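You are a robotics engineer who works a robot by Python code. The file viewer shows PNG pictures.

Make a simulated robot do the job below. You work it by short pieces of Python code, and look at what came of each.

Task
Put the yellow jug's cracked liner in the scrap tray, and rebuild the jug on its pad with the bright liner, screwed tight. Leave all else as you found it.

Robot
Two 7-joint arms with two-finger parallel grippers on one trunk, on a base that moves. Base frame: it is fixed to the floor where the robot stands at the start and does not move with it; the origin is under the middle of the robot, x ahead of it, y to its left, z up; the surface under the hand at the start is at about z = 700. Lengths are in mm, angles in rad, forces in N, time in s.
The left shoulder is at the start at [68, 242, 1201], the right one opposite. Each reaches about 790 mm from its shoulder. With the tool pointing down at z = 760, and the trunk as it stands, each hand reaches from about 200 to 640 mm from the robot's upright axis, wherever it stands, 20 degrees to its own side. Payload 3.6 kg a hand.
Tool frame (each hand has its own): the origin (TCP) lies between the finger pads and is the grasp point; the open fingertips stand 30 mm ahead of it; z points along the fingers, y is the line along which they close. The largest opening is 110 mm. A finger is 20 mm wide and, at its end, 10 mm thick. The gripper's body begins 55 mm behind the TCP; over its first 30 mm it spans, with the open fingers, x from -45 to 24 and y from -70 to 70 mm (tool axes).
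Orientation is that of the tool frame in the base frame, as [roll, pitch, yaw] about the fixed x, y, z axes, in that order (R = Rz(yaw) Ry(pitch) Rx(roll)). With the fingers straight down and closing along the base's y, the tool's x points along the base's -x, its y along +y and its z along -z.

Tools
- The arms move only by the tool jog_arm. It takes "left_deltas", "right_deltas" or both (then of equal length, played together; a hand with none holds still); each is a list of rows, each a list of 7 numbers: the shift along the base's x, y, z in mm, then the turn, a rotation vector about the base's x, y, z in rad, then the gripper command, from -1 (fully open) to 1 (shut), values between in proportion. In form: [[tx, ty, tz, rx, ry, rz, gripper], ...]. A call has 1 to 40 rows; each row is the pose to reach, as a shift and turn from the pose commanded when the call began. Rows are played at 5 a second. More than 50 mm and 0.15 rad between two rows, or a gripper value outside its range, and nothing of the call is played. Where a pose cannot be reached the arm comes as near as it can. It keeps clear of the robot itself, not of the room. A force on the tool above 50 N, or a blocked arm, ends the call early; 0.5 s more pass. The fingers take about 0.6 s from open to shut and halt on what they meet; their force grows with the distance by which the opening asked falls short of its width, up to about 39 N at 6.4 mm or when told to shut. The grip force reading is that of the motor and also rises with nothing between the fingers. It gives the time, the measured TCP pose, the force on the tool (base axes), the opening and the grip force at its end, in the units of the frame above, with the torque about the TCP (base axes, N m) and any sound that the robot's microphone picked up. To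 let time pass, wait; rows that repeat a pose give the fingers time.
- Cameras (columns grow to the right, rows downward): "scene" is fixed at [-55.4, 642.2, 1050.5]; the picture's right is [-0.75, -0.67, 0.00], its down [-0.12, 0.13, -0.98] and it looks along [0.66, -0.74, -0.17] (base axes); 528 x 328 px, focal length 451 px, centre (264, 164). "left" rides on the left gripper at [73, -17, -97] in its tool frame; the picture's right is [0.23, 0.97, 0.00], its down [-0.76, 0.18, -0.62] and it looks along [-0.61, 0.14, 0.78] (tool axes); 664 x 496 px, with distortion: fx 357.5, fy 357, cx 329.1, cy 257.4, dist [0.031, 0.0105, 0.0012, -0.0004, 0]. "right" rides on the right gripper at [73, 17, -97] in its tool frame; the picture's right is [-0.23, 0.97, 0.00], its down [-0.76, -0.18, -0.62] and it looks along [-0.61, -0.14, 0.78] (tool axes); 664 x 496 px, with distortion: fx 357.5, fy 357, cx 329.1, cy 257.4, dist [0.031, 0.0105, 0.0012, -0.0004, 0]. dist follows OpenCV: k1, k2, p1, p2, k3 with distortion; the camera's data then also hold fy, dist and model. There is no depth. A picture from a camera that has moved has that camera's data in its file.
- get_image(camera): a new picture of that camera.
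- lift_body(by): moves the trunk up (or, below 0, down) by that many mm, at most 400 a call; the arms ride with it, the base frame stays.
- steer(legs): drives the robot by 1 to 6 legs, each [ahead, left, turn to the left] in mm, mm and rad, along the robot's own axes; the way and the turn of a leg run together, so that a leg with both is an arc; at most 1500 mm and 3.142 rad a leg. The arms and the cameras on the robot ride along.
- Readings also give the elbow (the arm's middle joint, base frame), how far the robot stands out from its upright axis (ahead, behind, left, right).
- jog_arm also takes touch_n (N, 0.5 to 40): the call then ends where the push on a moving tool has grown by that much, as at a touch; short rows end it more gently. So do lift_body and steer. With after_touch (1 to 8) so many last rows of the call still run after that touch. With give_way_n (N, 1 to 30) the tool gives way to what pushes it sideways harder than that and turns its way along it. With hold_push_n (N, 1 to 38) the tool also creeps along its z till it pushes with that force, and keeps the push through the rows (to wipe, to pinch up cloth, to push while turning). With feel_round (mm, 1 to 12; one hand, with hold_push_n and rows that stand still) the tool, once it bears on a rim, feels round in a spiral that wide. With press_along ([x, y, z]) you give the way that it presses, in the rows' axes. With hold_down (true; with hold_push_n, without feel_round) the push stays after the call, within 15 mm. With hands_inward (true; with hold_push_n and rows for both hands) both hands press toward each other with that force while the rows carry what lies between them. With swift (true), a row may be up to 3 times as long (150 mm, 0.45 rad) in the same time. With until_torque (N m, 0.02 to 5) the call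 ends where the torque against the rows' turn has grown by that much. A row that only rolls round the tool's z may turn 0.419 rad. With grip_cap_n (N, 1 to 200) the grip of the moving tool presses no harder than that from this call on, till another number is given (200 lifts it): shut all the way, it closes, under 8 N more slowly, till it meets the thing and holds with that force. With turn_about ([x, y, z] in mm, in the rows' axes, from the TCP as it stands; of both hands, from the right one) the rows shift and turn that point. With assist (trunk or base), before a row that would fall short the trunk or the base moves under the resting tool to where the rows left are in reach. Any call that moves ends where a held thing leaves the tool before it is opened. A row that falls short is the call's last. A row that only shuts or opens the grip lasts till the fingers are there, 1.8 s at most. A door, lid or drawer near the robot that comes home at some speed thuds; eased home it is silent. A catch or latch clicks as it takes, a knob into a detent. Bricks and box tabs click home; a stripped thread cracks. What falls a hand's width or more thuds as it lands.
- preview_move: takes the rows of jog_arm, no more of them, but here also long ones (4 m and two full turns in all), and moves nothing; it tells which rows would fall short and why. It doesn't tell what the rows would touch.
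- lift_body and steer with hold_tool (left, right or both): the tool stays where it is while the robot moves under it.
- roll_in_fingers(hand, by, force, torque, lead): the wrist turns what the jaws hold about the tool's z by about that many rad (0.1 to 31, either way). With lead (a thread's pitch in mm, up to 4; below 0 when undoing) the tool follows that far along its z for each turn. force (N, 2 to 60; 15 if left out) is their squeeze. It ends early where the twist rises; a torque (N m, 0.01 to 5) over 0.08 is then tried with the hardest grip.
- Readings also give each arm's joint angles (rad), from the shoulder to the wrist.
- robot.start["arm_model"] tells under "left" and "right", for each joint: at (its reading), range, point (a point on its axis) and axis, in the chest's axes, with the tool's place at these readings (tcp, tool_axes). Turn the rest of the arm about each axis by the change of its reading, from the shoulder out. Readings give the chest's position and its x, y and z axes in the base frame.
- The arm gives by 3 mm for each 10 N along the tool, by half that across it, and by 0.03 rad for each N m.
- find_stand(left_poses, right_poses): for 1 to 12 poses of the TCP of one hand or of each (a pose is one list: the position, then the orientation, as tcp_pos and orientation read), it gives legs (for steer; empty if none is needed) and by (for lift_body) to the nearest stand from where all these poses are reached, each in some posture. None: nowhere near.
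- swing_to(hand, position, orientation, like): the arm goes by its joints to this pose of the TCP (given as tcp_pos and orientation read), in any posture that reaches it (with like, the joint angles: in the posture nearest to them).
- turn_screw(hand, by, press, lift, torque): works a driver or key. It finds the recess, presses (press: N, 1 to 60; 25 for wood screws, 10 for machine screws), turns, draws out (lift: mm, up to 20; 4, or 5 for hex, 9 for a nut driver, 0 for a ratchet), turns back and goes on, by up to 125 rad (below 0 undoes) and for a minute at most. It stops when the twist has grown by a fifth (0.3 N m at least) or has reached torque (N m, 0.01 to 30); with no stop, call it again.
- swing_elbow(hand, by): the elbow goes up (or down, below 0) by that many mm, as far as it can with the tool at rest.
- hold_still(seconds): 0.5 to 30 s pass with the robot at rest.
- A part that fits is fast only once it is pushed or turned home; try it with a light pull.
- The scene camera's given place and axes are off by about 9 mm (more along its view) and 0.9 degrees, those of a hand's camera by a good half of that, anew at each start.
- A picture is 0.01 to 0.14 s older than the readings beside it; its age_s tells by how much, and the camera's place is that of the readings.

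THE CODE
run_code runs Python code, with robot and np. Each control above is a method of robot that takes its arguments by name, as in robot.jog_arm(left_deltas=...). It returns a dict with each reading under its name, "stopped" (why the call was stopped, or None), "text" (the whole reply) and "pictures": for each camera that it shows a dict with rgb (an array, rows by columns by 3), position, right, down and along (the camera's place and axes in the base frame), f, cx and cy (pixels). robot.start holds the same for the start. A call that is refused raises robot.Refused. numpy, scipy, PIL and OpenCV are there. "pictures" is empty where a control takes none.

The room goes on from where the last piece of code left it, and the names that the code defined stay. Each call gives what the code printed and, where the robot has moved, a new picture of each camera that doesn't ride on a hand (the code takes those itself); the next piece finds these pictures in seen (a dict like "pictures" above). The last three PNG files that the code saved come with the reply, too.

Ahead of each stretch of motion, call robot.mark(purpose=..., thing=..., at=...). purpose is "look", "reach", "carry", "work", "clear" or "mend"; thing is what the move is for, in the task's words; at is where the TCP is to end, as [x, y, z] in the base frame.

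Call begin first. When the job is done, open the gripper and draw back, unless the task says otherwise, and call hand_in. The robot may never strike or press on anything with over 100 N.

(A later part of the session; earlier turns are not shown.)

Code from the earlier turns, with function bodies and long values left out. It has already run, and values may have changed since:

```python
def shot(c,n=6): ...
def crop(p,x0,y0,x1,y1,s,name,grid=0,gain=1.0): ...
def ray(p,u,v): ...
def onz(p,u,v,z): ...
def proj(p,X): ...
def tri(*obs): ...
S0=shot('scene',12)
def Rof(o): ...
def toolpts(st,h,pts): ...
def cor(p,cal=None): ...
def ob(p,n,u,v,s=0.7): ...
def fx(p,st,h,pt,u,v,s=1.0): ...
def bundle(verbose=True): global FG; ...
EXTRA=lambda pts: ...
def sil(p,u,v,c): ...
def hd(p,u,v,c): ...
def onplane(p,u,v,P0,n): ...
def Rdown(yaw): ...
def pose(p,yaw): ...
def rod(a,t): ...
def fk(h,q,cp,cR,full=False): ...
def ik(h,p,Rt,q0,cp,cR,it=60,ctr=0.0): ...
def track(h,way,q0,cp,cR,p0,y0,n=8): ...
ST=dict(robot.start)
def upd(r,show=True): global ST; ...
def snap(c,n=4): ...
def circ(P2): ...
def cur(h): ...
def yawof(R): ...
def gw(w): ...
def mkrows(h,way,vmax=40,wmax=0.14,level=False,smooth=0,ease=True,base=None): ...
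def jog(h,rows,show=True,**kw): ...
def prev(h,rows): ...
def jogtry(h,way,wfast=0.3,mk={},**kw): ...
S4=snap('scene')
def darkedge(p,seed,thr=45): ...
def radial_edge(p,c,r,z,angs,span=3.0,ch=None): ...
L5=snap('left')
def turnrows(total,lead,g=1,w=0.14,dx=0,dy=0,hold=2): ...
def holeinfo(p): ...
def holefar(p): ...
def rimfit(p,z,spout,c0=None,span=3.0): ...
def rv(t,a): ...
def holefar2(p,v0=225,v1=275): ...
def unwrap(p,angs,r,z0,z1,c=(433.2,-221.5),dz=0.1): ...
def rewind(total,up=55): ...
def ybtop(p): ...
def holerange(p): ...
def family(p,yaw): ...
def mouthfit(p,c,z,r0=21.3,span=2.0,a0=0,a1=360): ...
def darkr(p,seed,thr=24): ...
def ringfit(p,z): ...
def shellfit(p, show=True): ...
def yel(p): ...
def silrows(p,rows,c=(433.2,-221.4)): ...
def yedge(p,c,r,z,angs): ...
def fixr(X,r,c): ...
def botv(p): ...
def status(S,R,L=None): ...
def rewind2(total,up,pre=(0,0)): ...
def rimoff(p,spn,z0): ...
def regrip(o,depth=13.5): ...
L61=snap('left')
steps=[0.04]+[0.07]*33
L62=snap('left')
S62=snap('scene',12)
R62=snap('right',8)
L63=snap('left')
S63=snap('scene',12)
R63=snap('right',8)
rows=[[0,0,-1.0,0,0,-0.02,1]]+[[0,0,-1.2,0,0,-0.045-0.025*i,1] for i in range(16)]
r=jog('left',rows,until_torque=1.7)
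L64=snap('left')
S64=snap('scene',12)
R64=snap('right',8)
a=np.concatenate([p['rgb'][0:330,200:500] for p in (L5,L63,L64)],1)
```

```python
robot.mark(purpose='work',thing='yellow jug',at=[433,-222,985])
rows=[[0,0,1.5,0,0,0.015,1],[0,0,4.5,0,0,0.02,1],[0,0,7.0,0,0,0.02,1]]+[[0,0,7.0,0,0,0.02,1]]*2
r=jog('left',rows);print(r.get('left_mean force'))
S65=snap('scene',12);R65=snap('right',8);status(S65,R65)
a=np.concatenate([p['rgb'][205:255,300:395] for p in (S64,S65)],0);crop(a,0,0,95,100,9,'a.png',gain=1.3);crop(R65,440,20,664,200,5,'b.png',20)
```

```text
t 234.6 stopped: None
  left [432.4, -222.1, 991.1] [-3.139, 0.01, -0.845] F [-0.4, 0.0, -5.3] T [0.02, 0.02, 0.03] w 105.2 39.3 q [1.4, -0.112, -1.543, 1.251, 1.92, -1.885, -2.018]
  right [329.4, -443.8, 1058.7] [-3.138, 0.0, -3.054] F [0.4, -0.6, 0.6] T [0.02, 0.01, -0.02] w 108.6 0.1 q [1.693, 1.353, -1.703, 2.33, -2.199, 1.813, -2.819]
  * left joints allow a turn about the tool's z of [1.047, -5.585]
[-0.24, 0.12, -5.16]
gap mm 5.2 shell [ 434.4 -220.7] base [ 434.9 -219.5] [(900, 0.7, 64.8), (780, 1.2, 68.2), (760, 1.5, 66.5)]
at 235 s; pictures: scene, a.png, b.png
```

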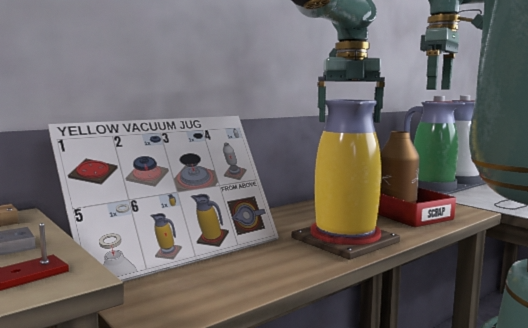

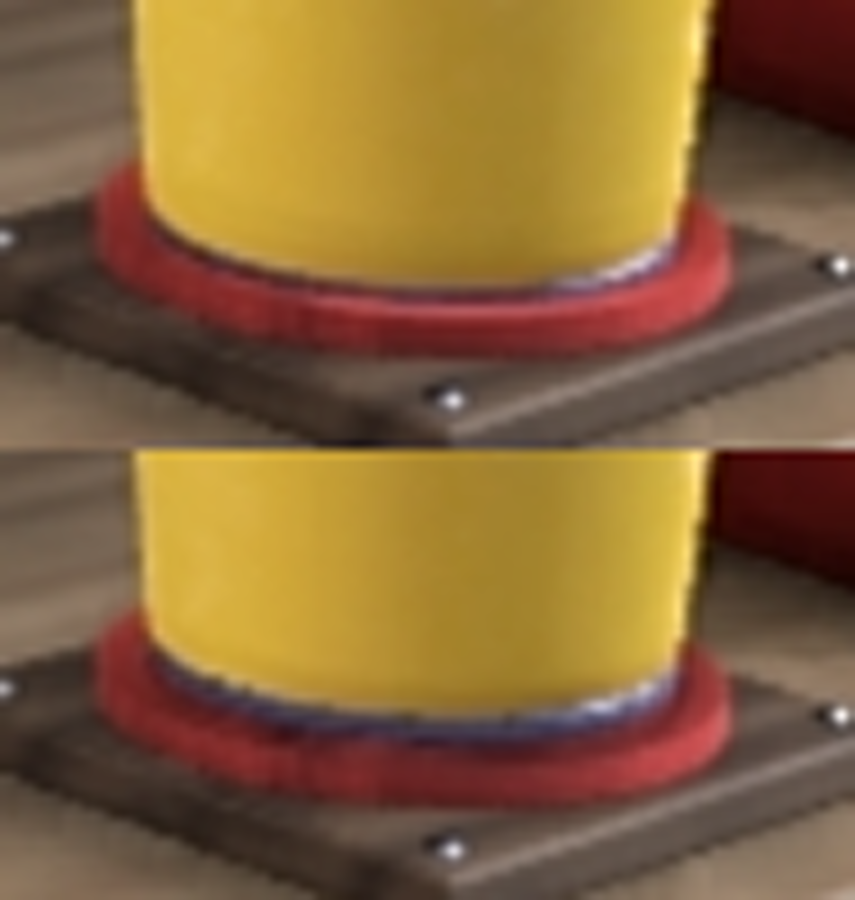

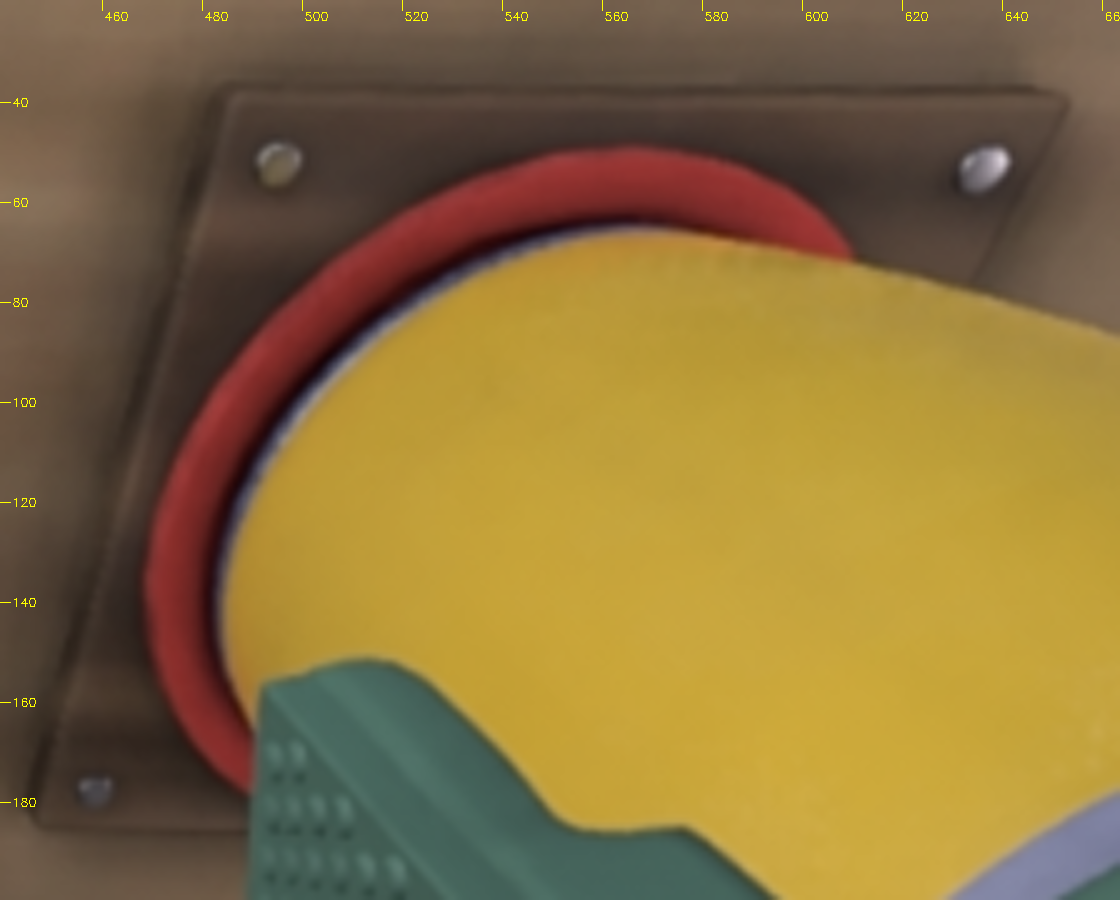

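```python
robot.mark(purpose='carry',thing='yellow jug',at=[433,-222,985])
rows=[[0,0,0.6,0,0,-a,1] for a in (0.04,0.13,0.26,0.39,0.52,0.65,0.77,0.86,0.89)]
r=jog('left',rows,until_torque=0.4)
S66=snap('scene',12);R66=snap('right',8);status(S66,R66)
if r['stopped'] is None:
    r=jog('left',[[0,0,-z,0,0,0,1] for z in (2,4,5.8,7.4,7.4,7.4)]);print(r.get('left_mean force'))
    S67=snap('scene',12);R67=snap('right',8);status(S67,R67)
    a=np.concatenate([p['rgb'][205:255,300:395] for p in (S4,S67)],0);crop(a,0,0,95,100,9,'a.png',gain=1.3);crop(R67,440,20,664,200,5,'b.png',20)
```

```text
t 236.7 stopped: None
  left [434.2, -222.0, 991.4] [3.141, 0.011, -1.731] F [0.3, 0.3, -5.7] T [0.02, 0.0, 0.01] w 105.2 39.1 q [1.33, -0.122, -1.447, 1.246, 1.871, -1.993, -2.875]
  right [329.4, -443.7, 1058.6] [-3.138, 0.0, -3.054] F [0.1, -0.2, 0.1] T [-0.04, 0.06, -0.01] w 108.6 0.2 q [1.693, 1.353, -1.703, 2.33, -2.199, 1.813, -2.819]
  * left joints allow a turn about the tool's z of [0.175, -6.283]
gap mm 6.7 shell [ 435.1 -219.8] base [ 432.9 -218.8] [(900, -0.3, 65.5), (780, -0.3, 68.2), (760, -0.0, 66.8)]
t 237.9 stopped: None
  left [433.3, -221.0, 988.1] [-3.14, 0.014, -1.731] F [-1.0, -1.7, 3.1] T [0.08, -0.08, 0.01] w 105.2 38.7 q [1.321, -0.12, -1.45, 1.248, 1.855, -1.986, -2.876]
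  right [328.8, -443.9, 1058.5] [-3.138, 0.0, -3.054] F [-0.8, -0.3, -0.2] T [-0.01, -0.04, 0.0] w 108.6 0.0 q [1.693, 1.353, -1.703, 2.33, -2.199, 1.813, -2.819]
  * left joints allow a turn about the tool's z of [0.175, -6.283]
[-0.46, -1.48, 2.88]
gap mm 2.5 shell [ 435.1 -219.2] base [ 435.4 -220.2] [(900, 0.7, 65.2), (780, -0.2, 68.8), (760, -0.1, 67.1)]
at 238 s; pictures: scene, a.png, b.png
```

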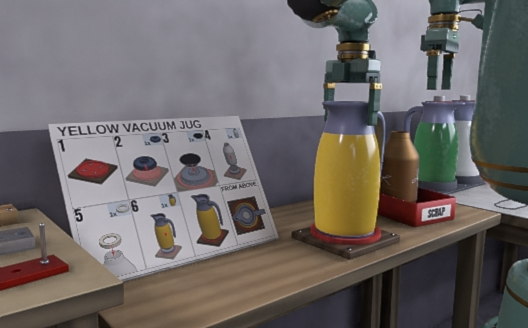

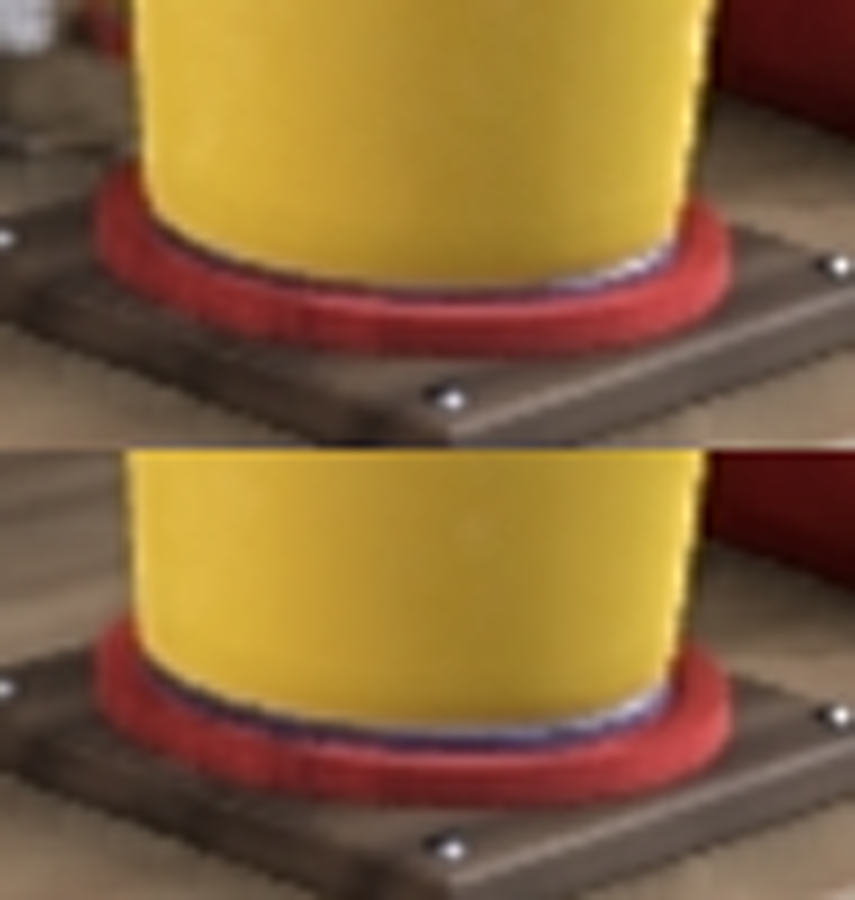

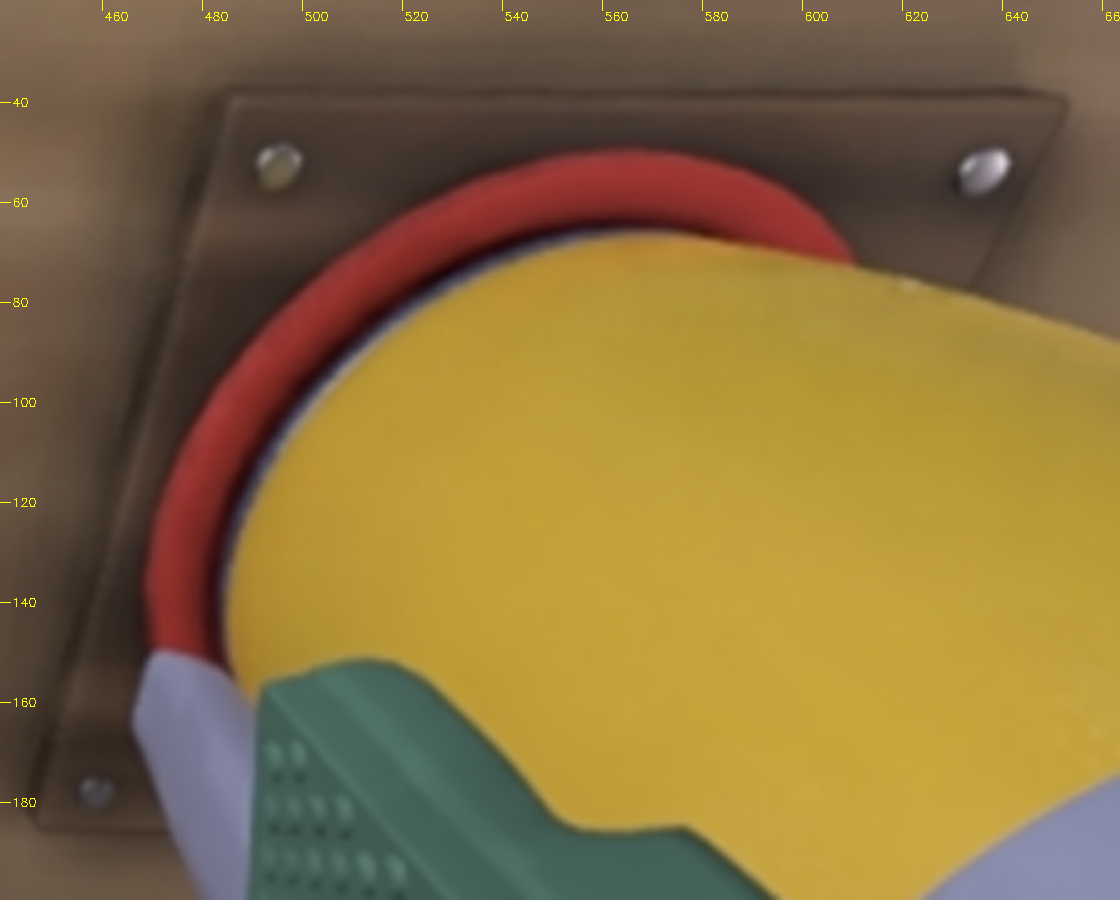

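```python
robot.mark(purpose='mend',thing='yellow jug',at=[433,-221.5,985.3])
rows=[[0,0,2.0,-0.002,0,0,1],[-0.5,0,3.0,-0.005,0,0,1],[-0.7,-0.2,2.6,-0.007,0,0,1],[-0.7,-0.2,0.5,-0.007,0,0,1],[-0.7,-0.2,-1.5,-0.007,0,0,1]]+[[-0.7,-0.2,-3.0,-0.007,0,0,1]]*3
r=jog('left',rows);print(r.get('left_mean force'))
S68=snap('scene',12);R68=snap('right',8);status(S68,R68)
a=np.concatenate([p['rgb'][205:255,300:395] for p in (S4,S68)],0);crop(a,0,0,95,100,9,'a.png',gain=1.3);crop(R68,440,20,664,200,5,'b.png',20)
```

```text
t 239.6 stopped: None
  left [430.8, -222.0, 985.3] [-3.14, -0.002, -1.732] F [-1.1, -2.3, 4.2] T [-0.01, -0.05, 0.01] w 105.2 39.0 q [1.311, -0.115, -1.443, 1.255, 1.843, -1.972, -2.887]
  right [328.6, -443.9, 1058.6] [-3.138, 0.0, -3.054] F [0.7, 0.4, 0.3] T [0.01, 0.02, 0.01] w 108.6 0.1 q [1.693, 1.353, -1.703, 2.33, -2.199, 1.813, -2.819]
  * left joints allow a turn about the tool's z of [0.175, -6.283]
[-0.66, -1.87, 4.96]
gap mm 0.0 shell [ 433.6 -221.7] base [ 433.5 -221.5] [(900, 2.3, 64.8), (780, 2.2, 68.5), (760, 2.4, 67.1)]
at 240 s; pictures: scene, a.png, b.png
```

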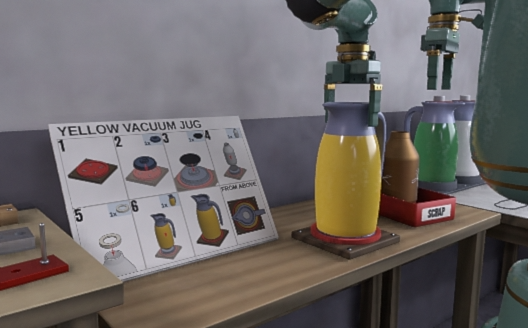

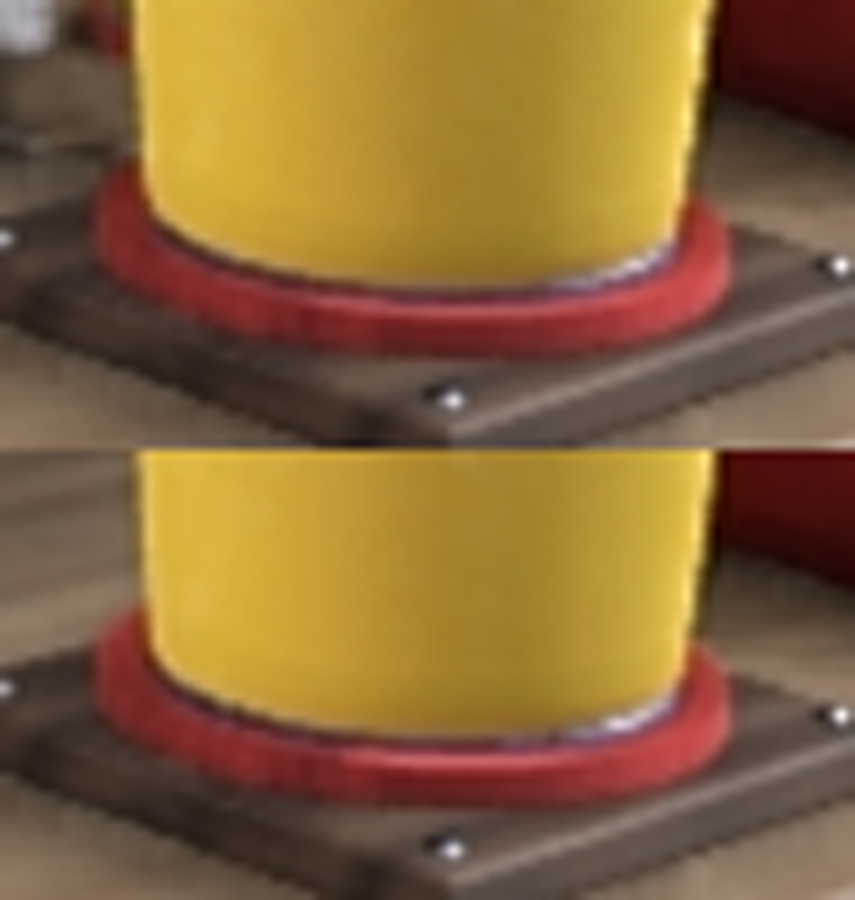

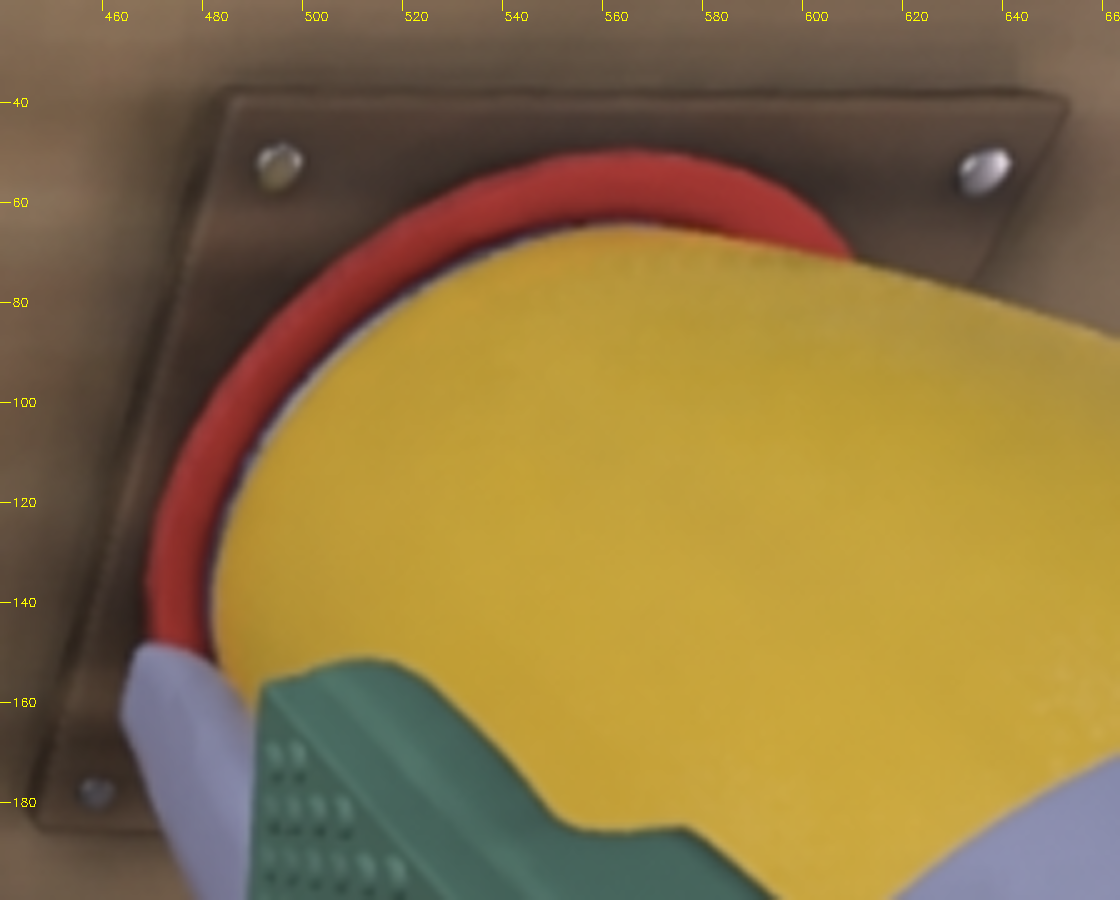

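```python
import inspect
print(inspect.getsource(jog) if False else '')
robot.mark(purpose='clear',thing='yellow jug',at=[431,-223,1047])
rows=[[0.2,-0.8,1.2,0,0,0,1],[0.2,-0.8,1.2,0,0,0,-1]]
for z in (3,9,17,27,38,50,62):
    rows.append([0.2,-0.8,z,0,0,0,-1])
r=jog('left',rows)
print(r['text'] if isinstance(r,dict) else r)
```

```text
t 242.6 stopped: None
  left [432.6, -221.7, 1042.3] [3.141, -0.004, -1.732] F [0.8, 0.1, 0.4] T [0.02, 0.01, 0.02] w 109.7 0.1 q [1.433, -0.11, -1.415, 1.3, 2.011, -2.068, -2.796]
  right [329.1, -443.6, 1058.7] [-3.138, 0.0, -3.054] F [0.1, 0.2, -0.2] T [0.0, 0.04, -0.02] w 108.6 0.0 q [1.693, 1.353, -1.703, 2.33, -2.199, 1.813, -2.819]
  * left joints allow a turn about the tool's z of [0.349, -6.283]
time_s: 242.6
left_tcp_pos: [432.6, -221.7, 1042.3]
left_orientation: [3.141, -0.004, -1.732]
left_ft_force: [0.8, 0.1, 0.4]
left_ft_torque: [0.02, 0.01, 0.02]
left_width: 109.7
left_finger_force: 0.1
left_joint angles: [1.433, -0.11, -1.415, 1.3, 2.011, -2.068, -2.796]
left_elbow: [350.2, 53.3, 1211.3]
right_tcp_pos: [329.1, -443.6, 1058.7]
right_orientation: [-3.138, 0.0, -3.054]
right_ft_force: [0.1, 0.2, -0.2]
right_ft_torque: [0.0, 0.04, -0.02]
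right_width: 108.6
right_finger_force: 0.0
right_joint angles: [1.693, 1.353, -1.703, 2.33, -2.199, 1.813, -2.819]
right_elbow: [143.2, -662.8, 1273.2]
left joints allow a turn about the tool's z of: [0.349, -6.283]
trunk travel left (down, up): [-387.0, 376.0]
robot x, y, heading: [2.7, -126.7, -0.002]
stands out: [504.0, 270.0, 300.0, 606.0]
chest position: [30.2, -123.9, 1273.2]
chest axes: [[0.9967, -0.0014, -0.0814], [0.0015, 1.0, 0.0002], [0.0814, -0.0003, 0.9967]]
at 243 s; pictures: scene
```

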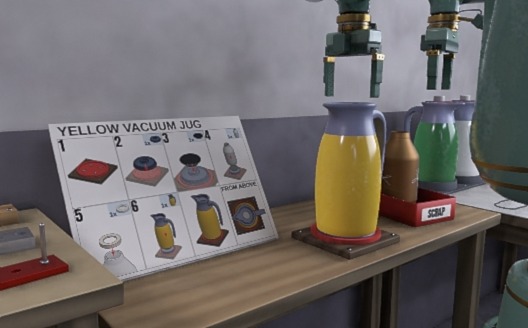

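```python
S=snap('scene',12);R=snap('right',8);L=snap('left',8)
try:
    print(status(S,R))
except Exception as e:
    print('err',e)
from PIL import Image
Image.fromarray(np.clip(L['rgb'],0,255).astype(np.uint8)).save('L.png')
Image.fromarray(np.clip(R['rgb'],0,255).astype(np.uint8)).save('R.png')
a=np.clip(S['rgb'],0,255).astype(np.uint8)[80:270,280:480]
b=np.clip(S4['rgb'],0,255).astype(np.uint8)[80:270,280:480]
im=Image.fromarray(np.hstack([b,a])).resize((1600,760),Image.LANCZOS);im.save('cmp.png')
```

```text
gap mm 0.0 shell [ 433.5 -221.8] base [ 433.6 -221.7] [(900, 2.7, 64.8), (780, 2.4, 68.5), (760, 2.4, 67.1)]
None
at 243 s; pictures: L.png, R.png, cmp.png
```

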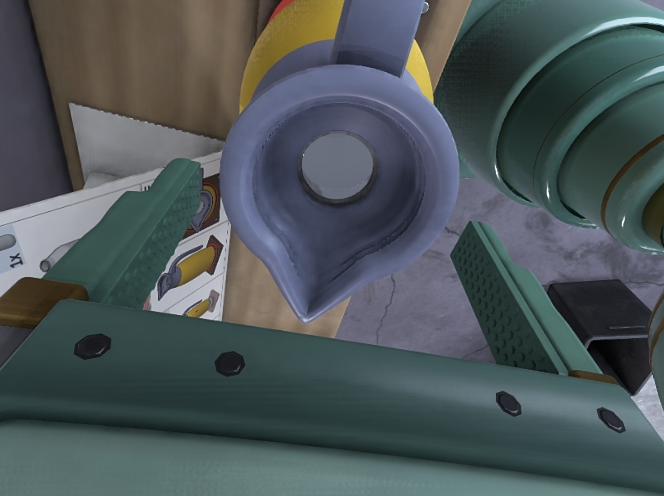

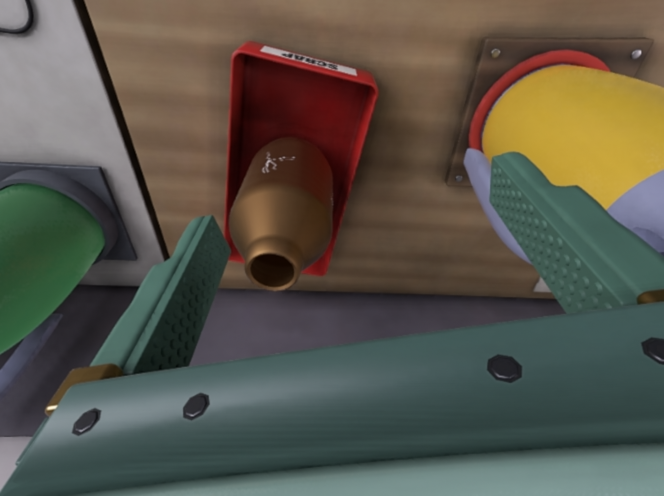

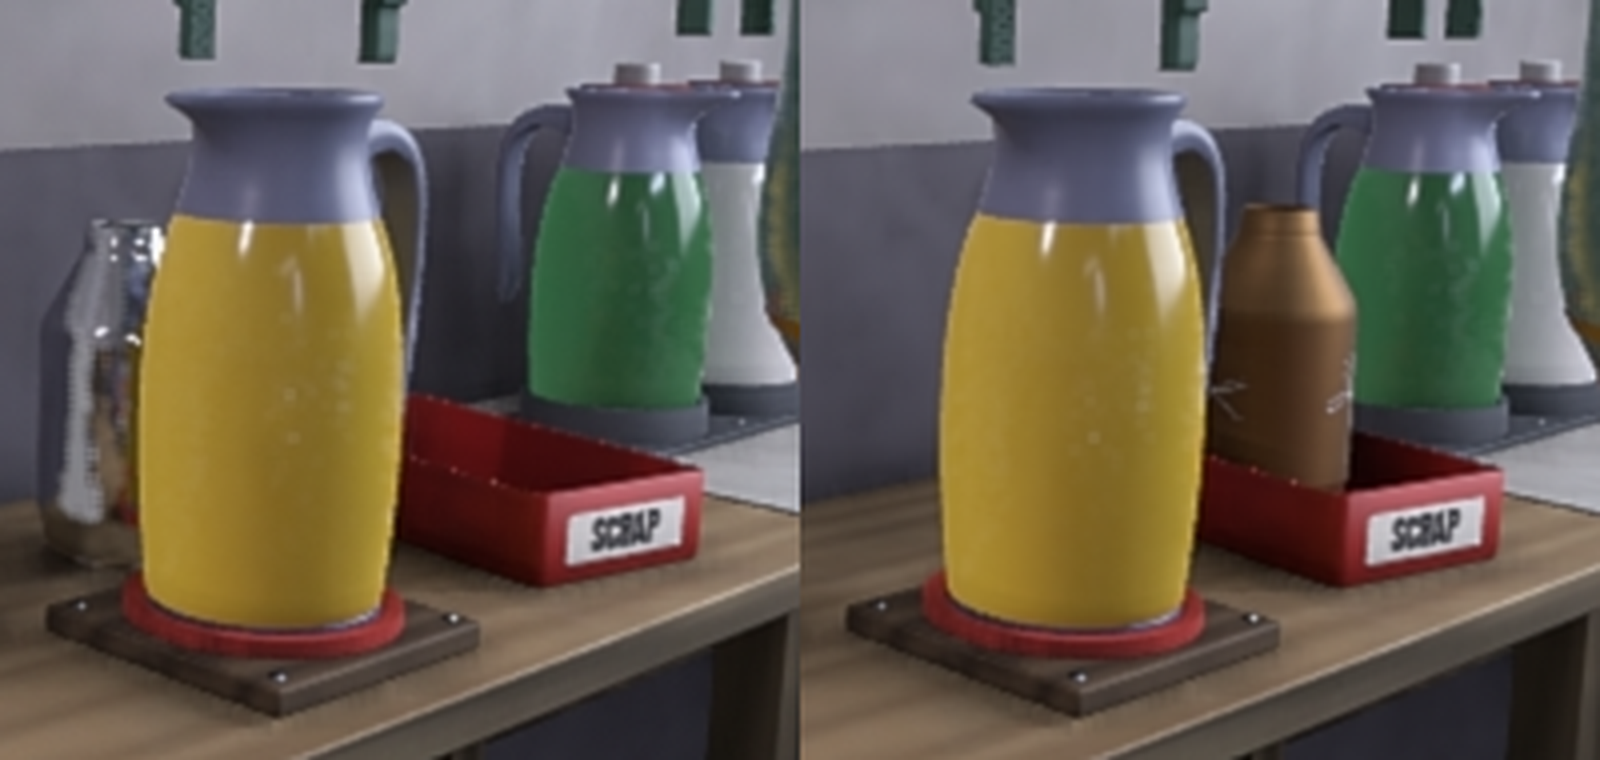

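```python
robot.mark(purpose='clear',thing='yellow jug',at=[385,-80,1090])
n=8
rows=[]
for i in range(1,n+1):
    s=i/n; e=s*s*(3-2*s)
    ez=1-(1-s)**2
    rows.append([-48*e,142*e,48*ez,0,0,0.35*e,-1])
p=robot.preview_move(left_deltas=rows)
print(p['text'])
```

```text
every row is in reach
at 243 s; pictures: scene
```

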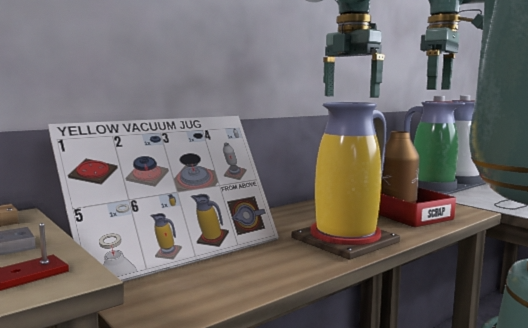

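```python
r=jog('left',rows)
S=snap('scene',12);R=snap('right',8);L=snap('left',6)
status(S,R)
a=np.clip(S['rgb'],0,255).astype(np.uint8)
b=np.clip(S0['rgb'],0,255).astype(np.uint8)
Image.fromarray(np.hstack([b,a])).resize((2112,656),Image.LANCZOS).save('cmp.png')
Image.fromarray(np.clip(L['rgb'],0,255).astype(np.uint8)).save('L.png')
```

```text
t 244.7 stopped: None
  left [386.0, -81.0, 1093.5] [3.141, 0.0, -1.383] F [0.7, 0.6, 0.3] T [0.06, 0.02, 0.02] w 109.7 0.1 q [1.6, 0.379, -1.478, 1.93, 2.232, -2.039, -2.292]
  right [329.1, -443.5, 1058.7] [-3.138, 0.0, -3.054] F [0.4, 0.3, 0.0] T [0.02, 0.0, 0.0] w 108.6 0.0 q [1.693, 1.353, -1.703, 2.33, -2.199, 1.813, -2.819]
  * left joints allow a turn about the tool's z of [1.222, -6.283]
gap mm 0.0 shell [ 433.6 -221.8] base [ 433.7 -221.6] [(900, 2.7, 64.8), (780, 2.4, 68.4), (760, 2.4, 67.1)]
at 245 s; pictures: scene, L.png
```

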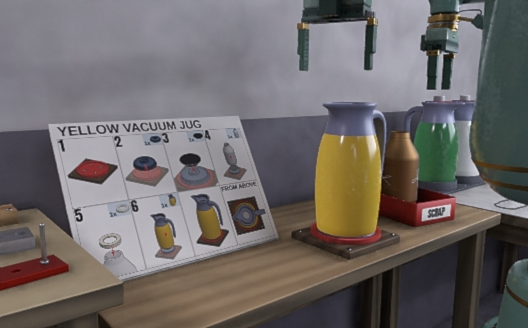

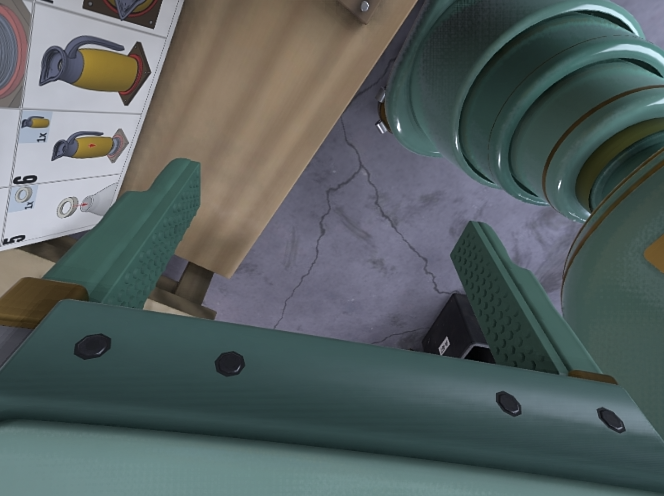

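View cmp.png

```text
The path cmp.png is not an absolute path, it should start with `/`. Maybe you meant /cmp.png?
```

```python
Image.fromarray(np.vstack([b,a])).resize((1056,1312),Image.LANCZOS).save('cmp2.png')
```

```text
at 245 s; pictures: cmp2.png
```

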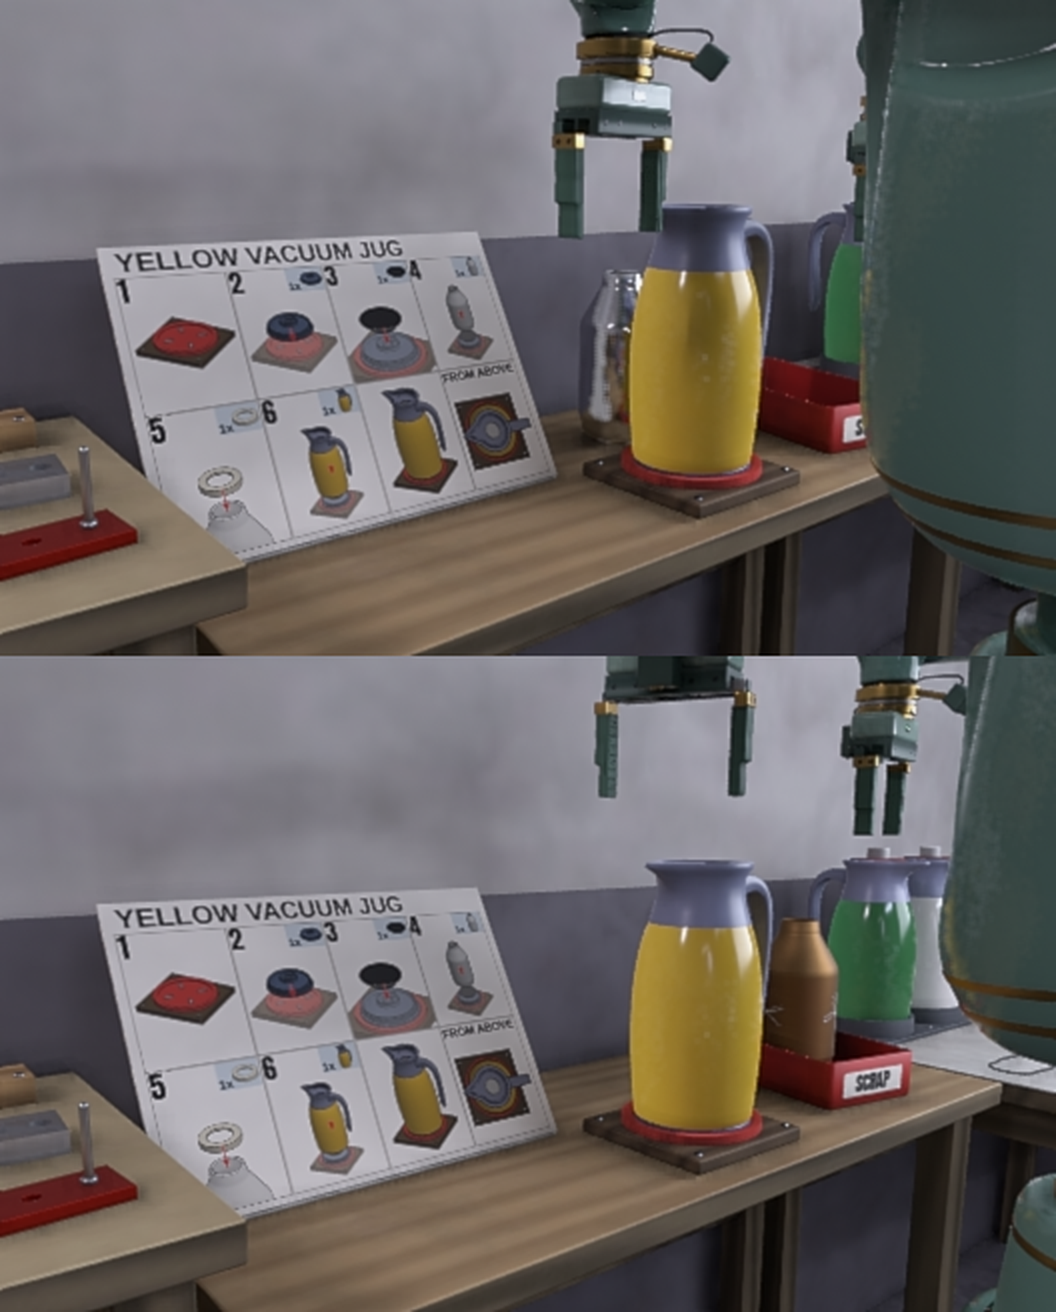

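Request:
hand_in()

```text
Handed in.
```

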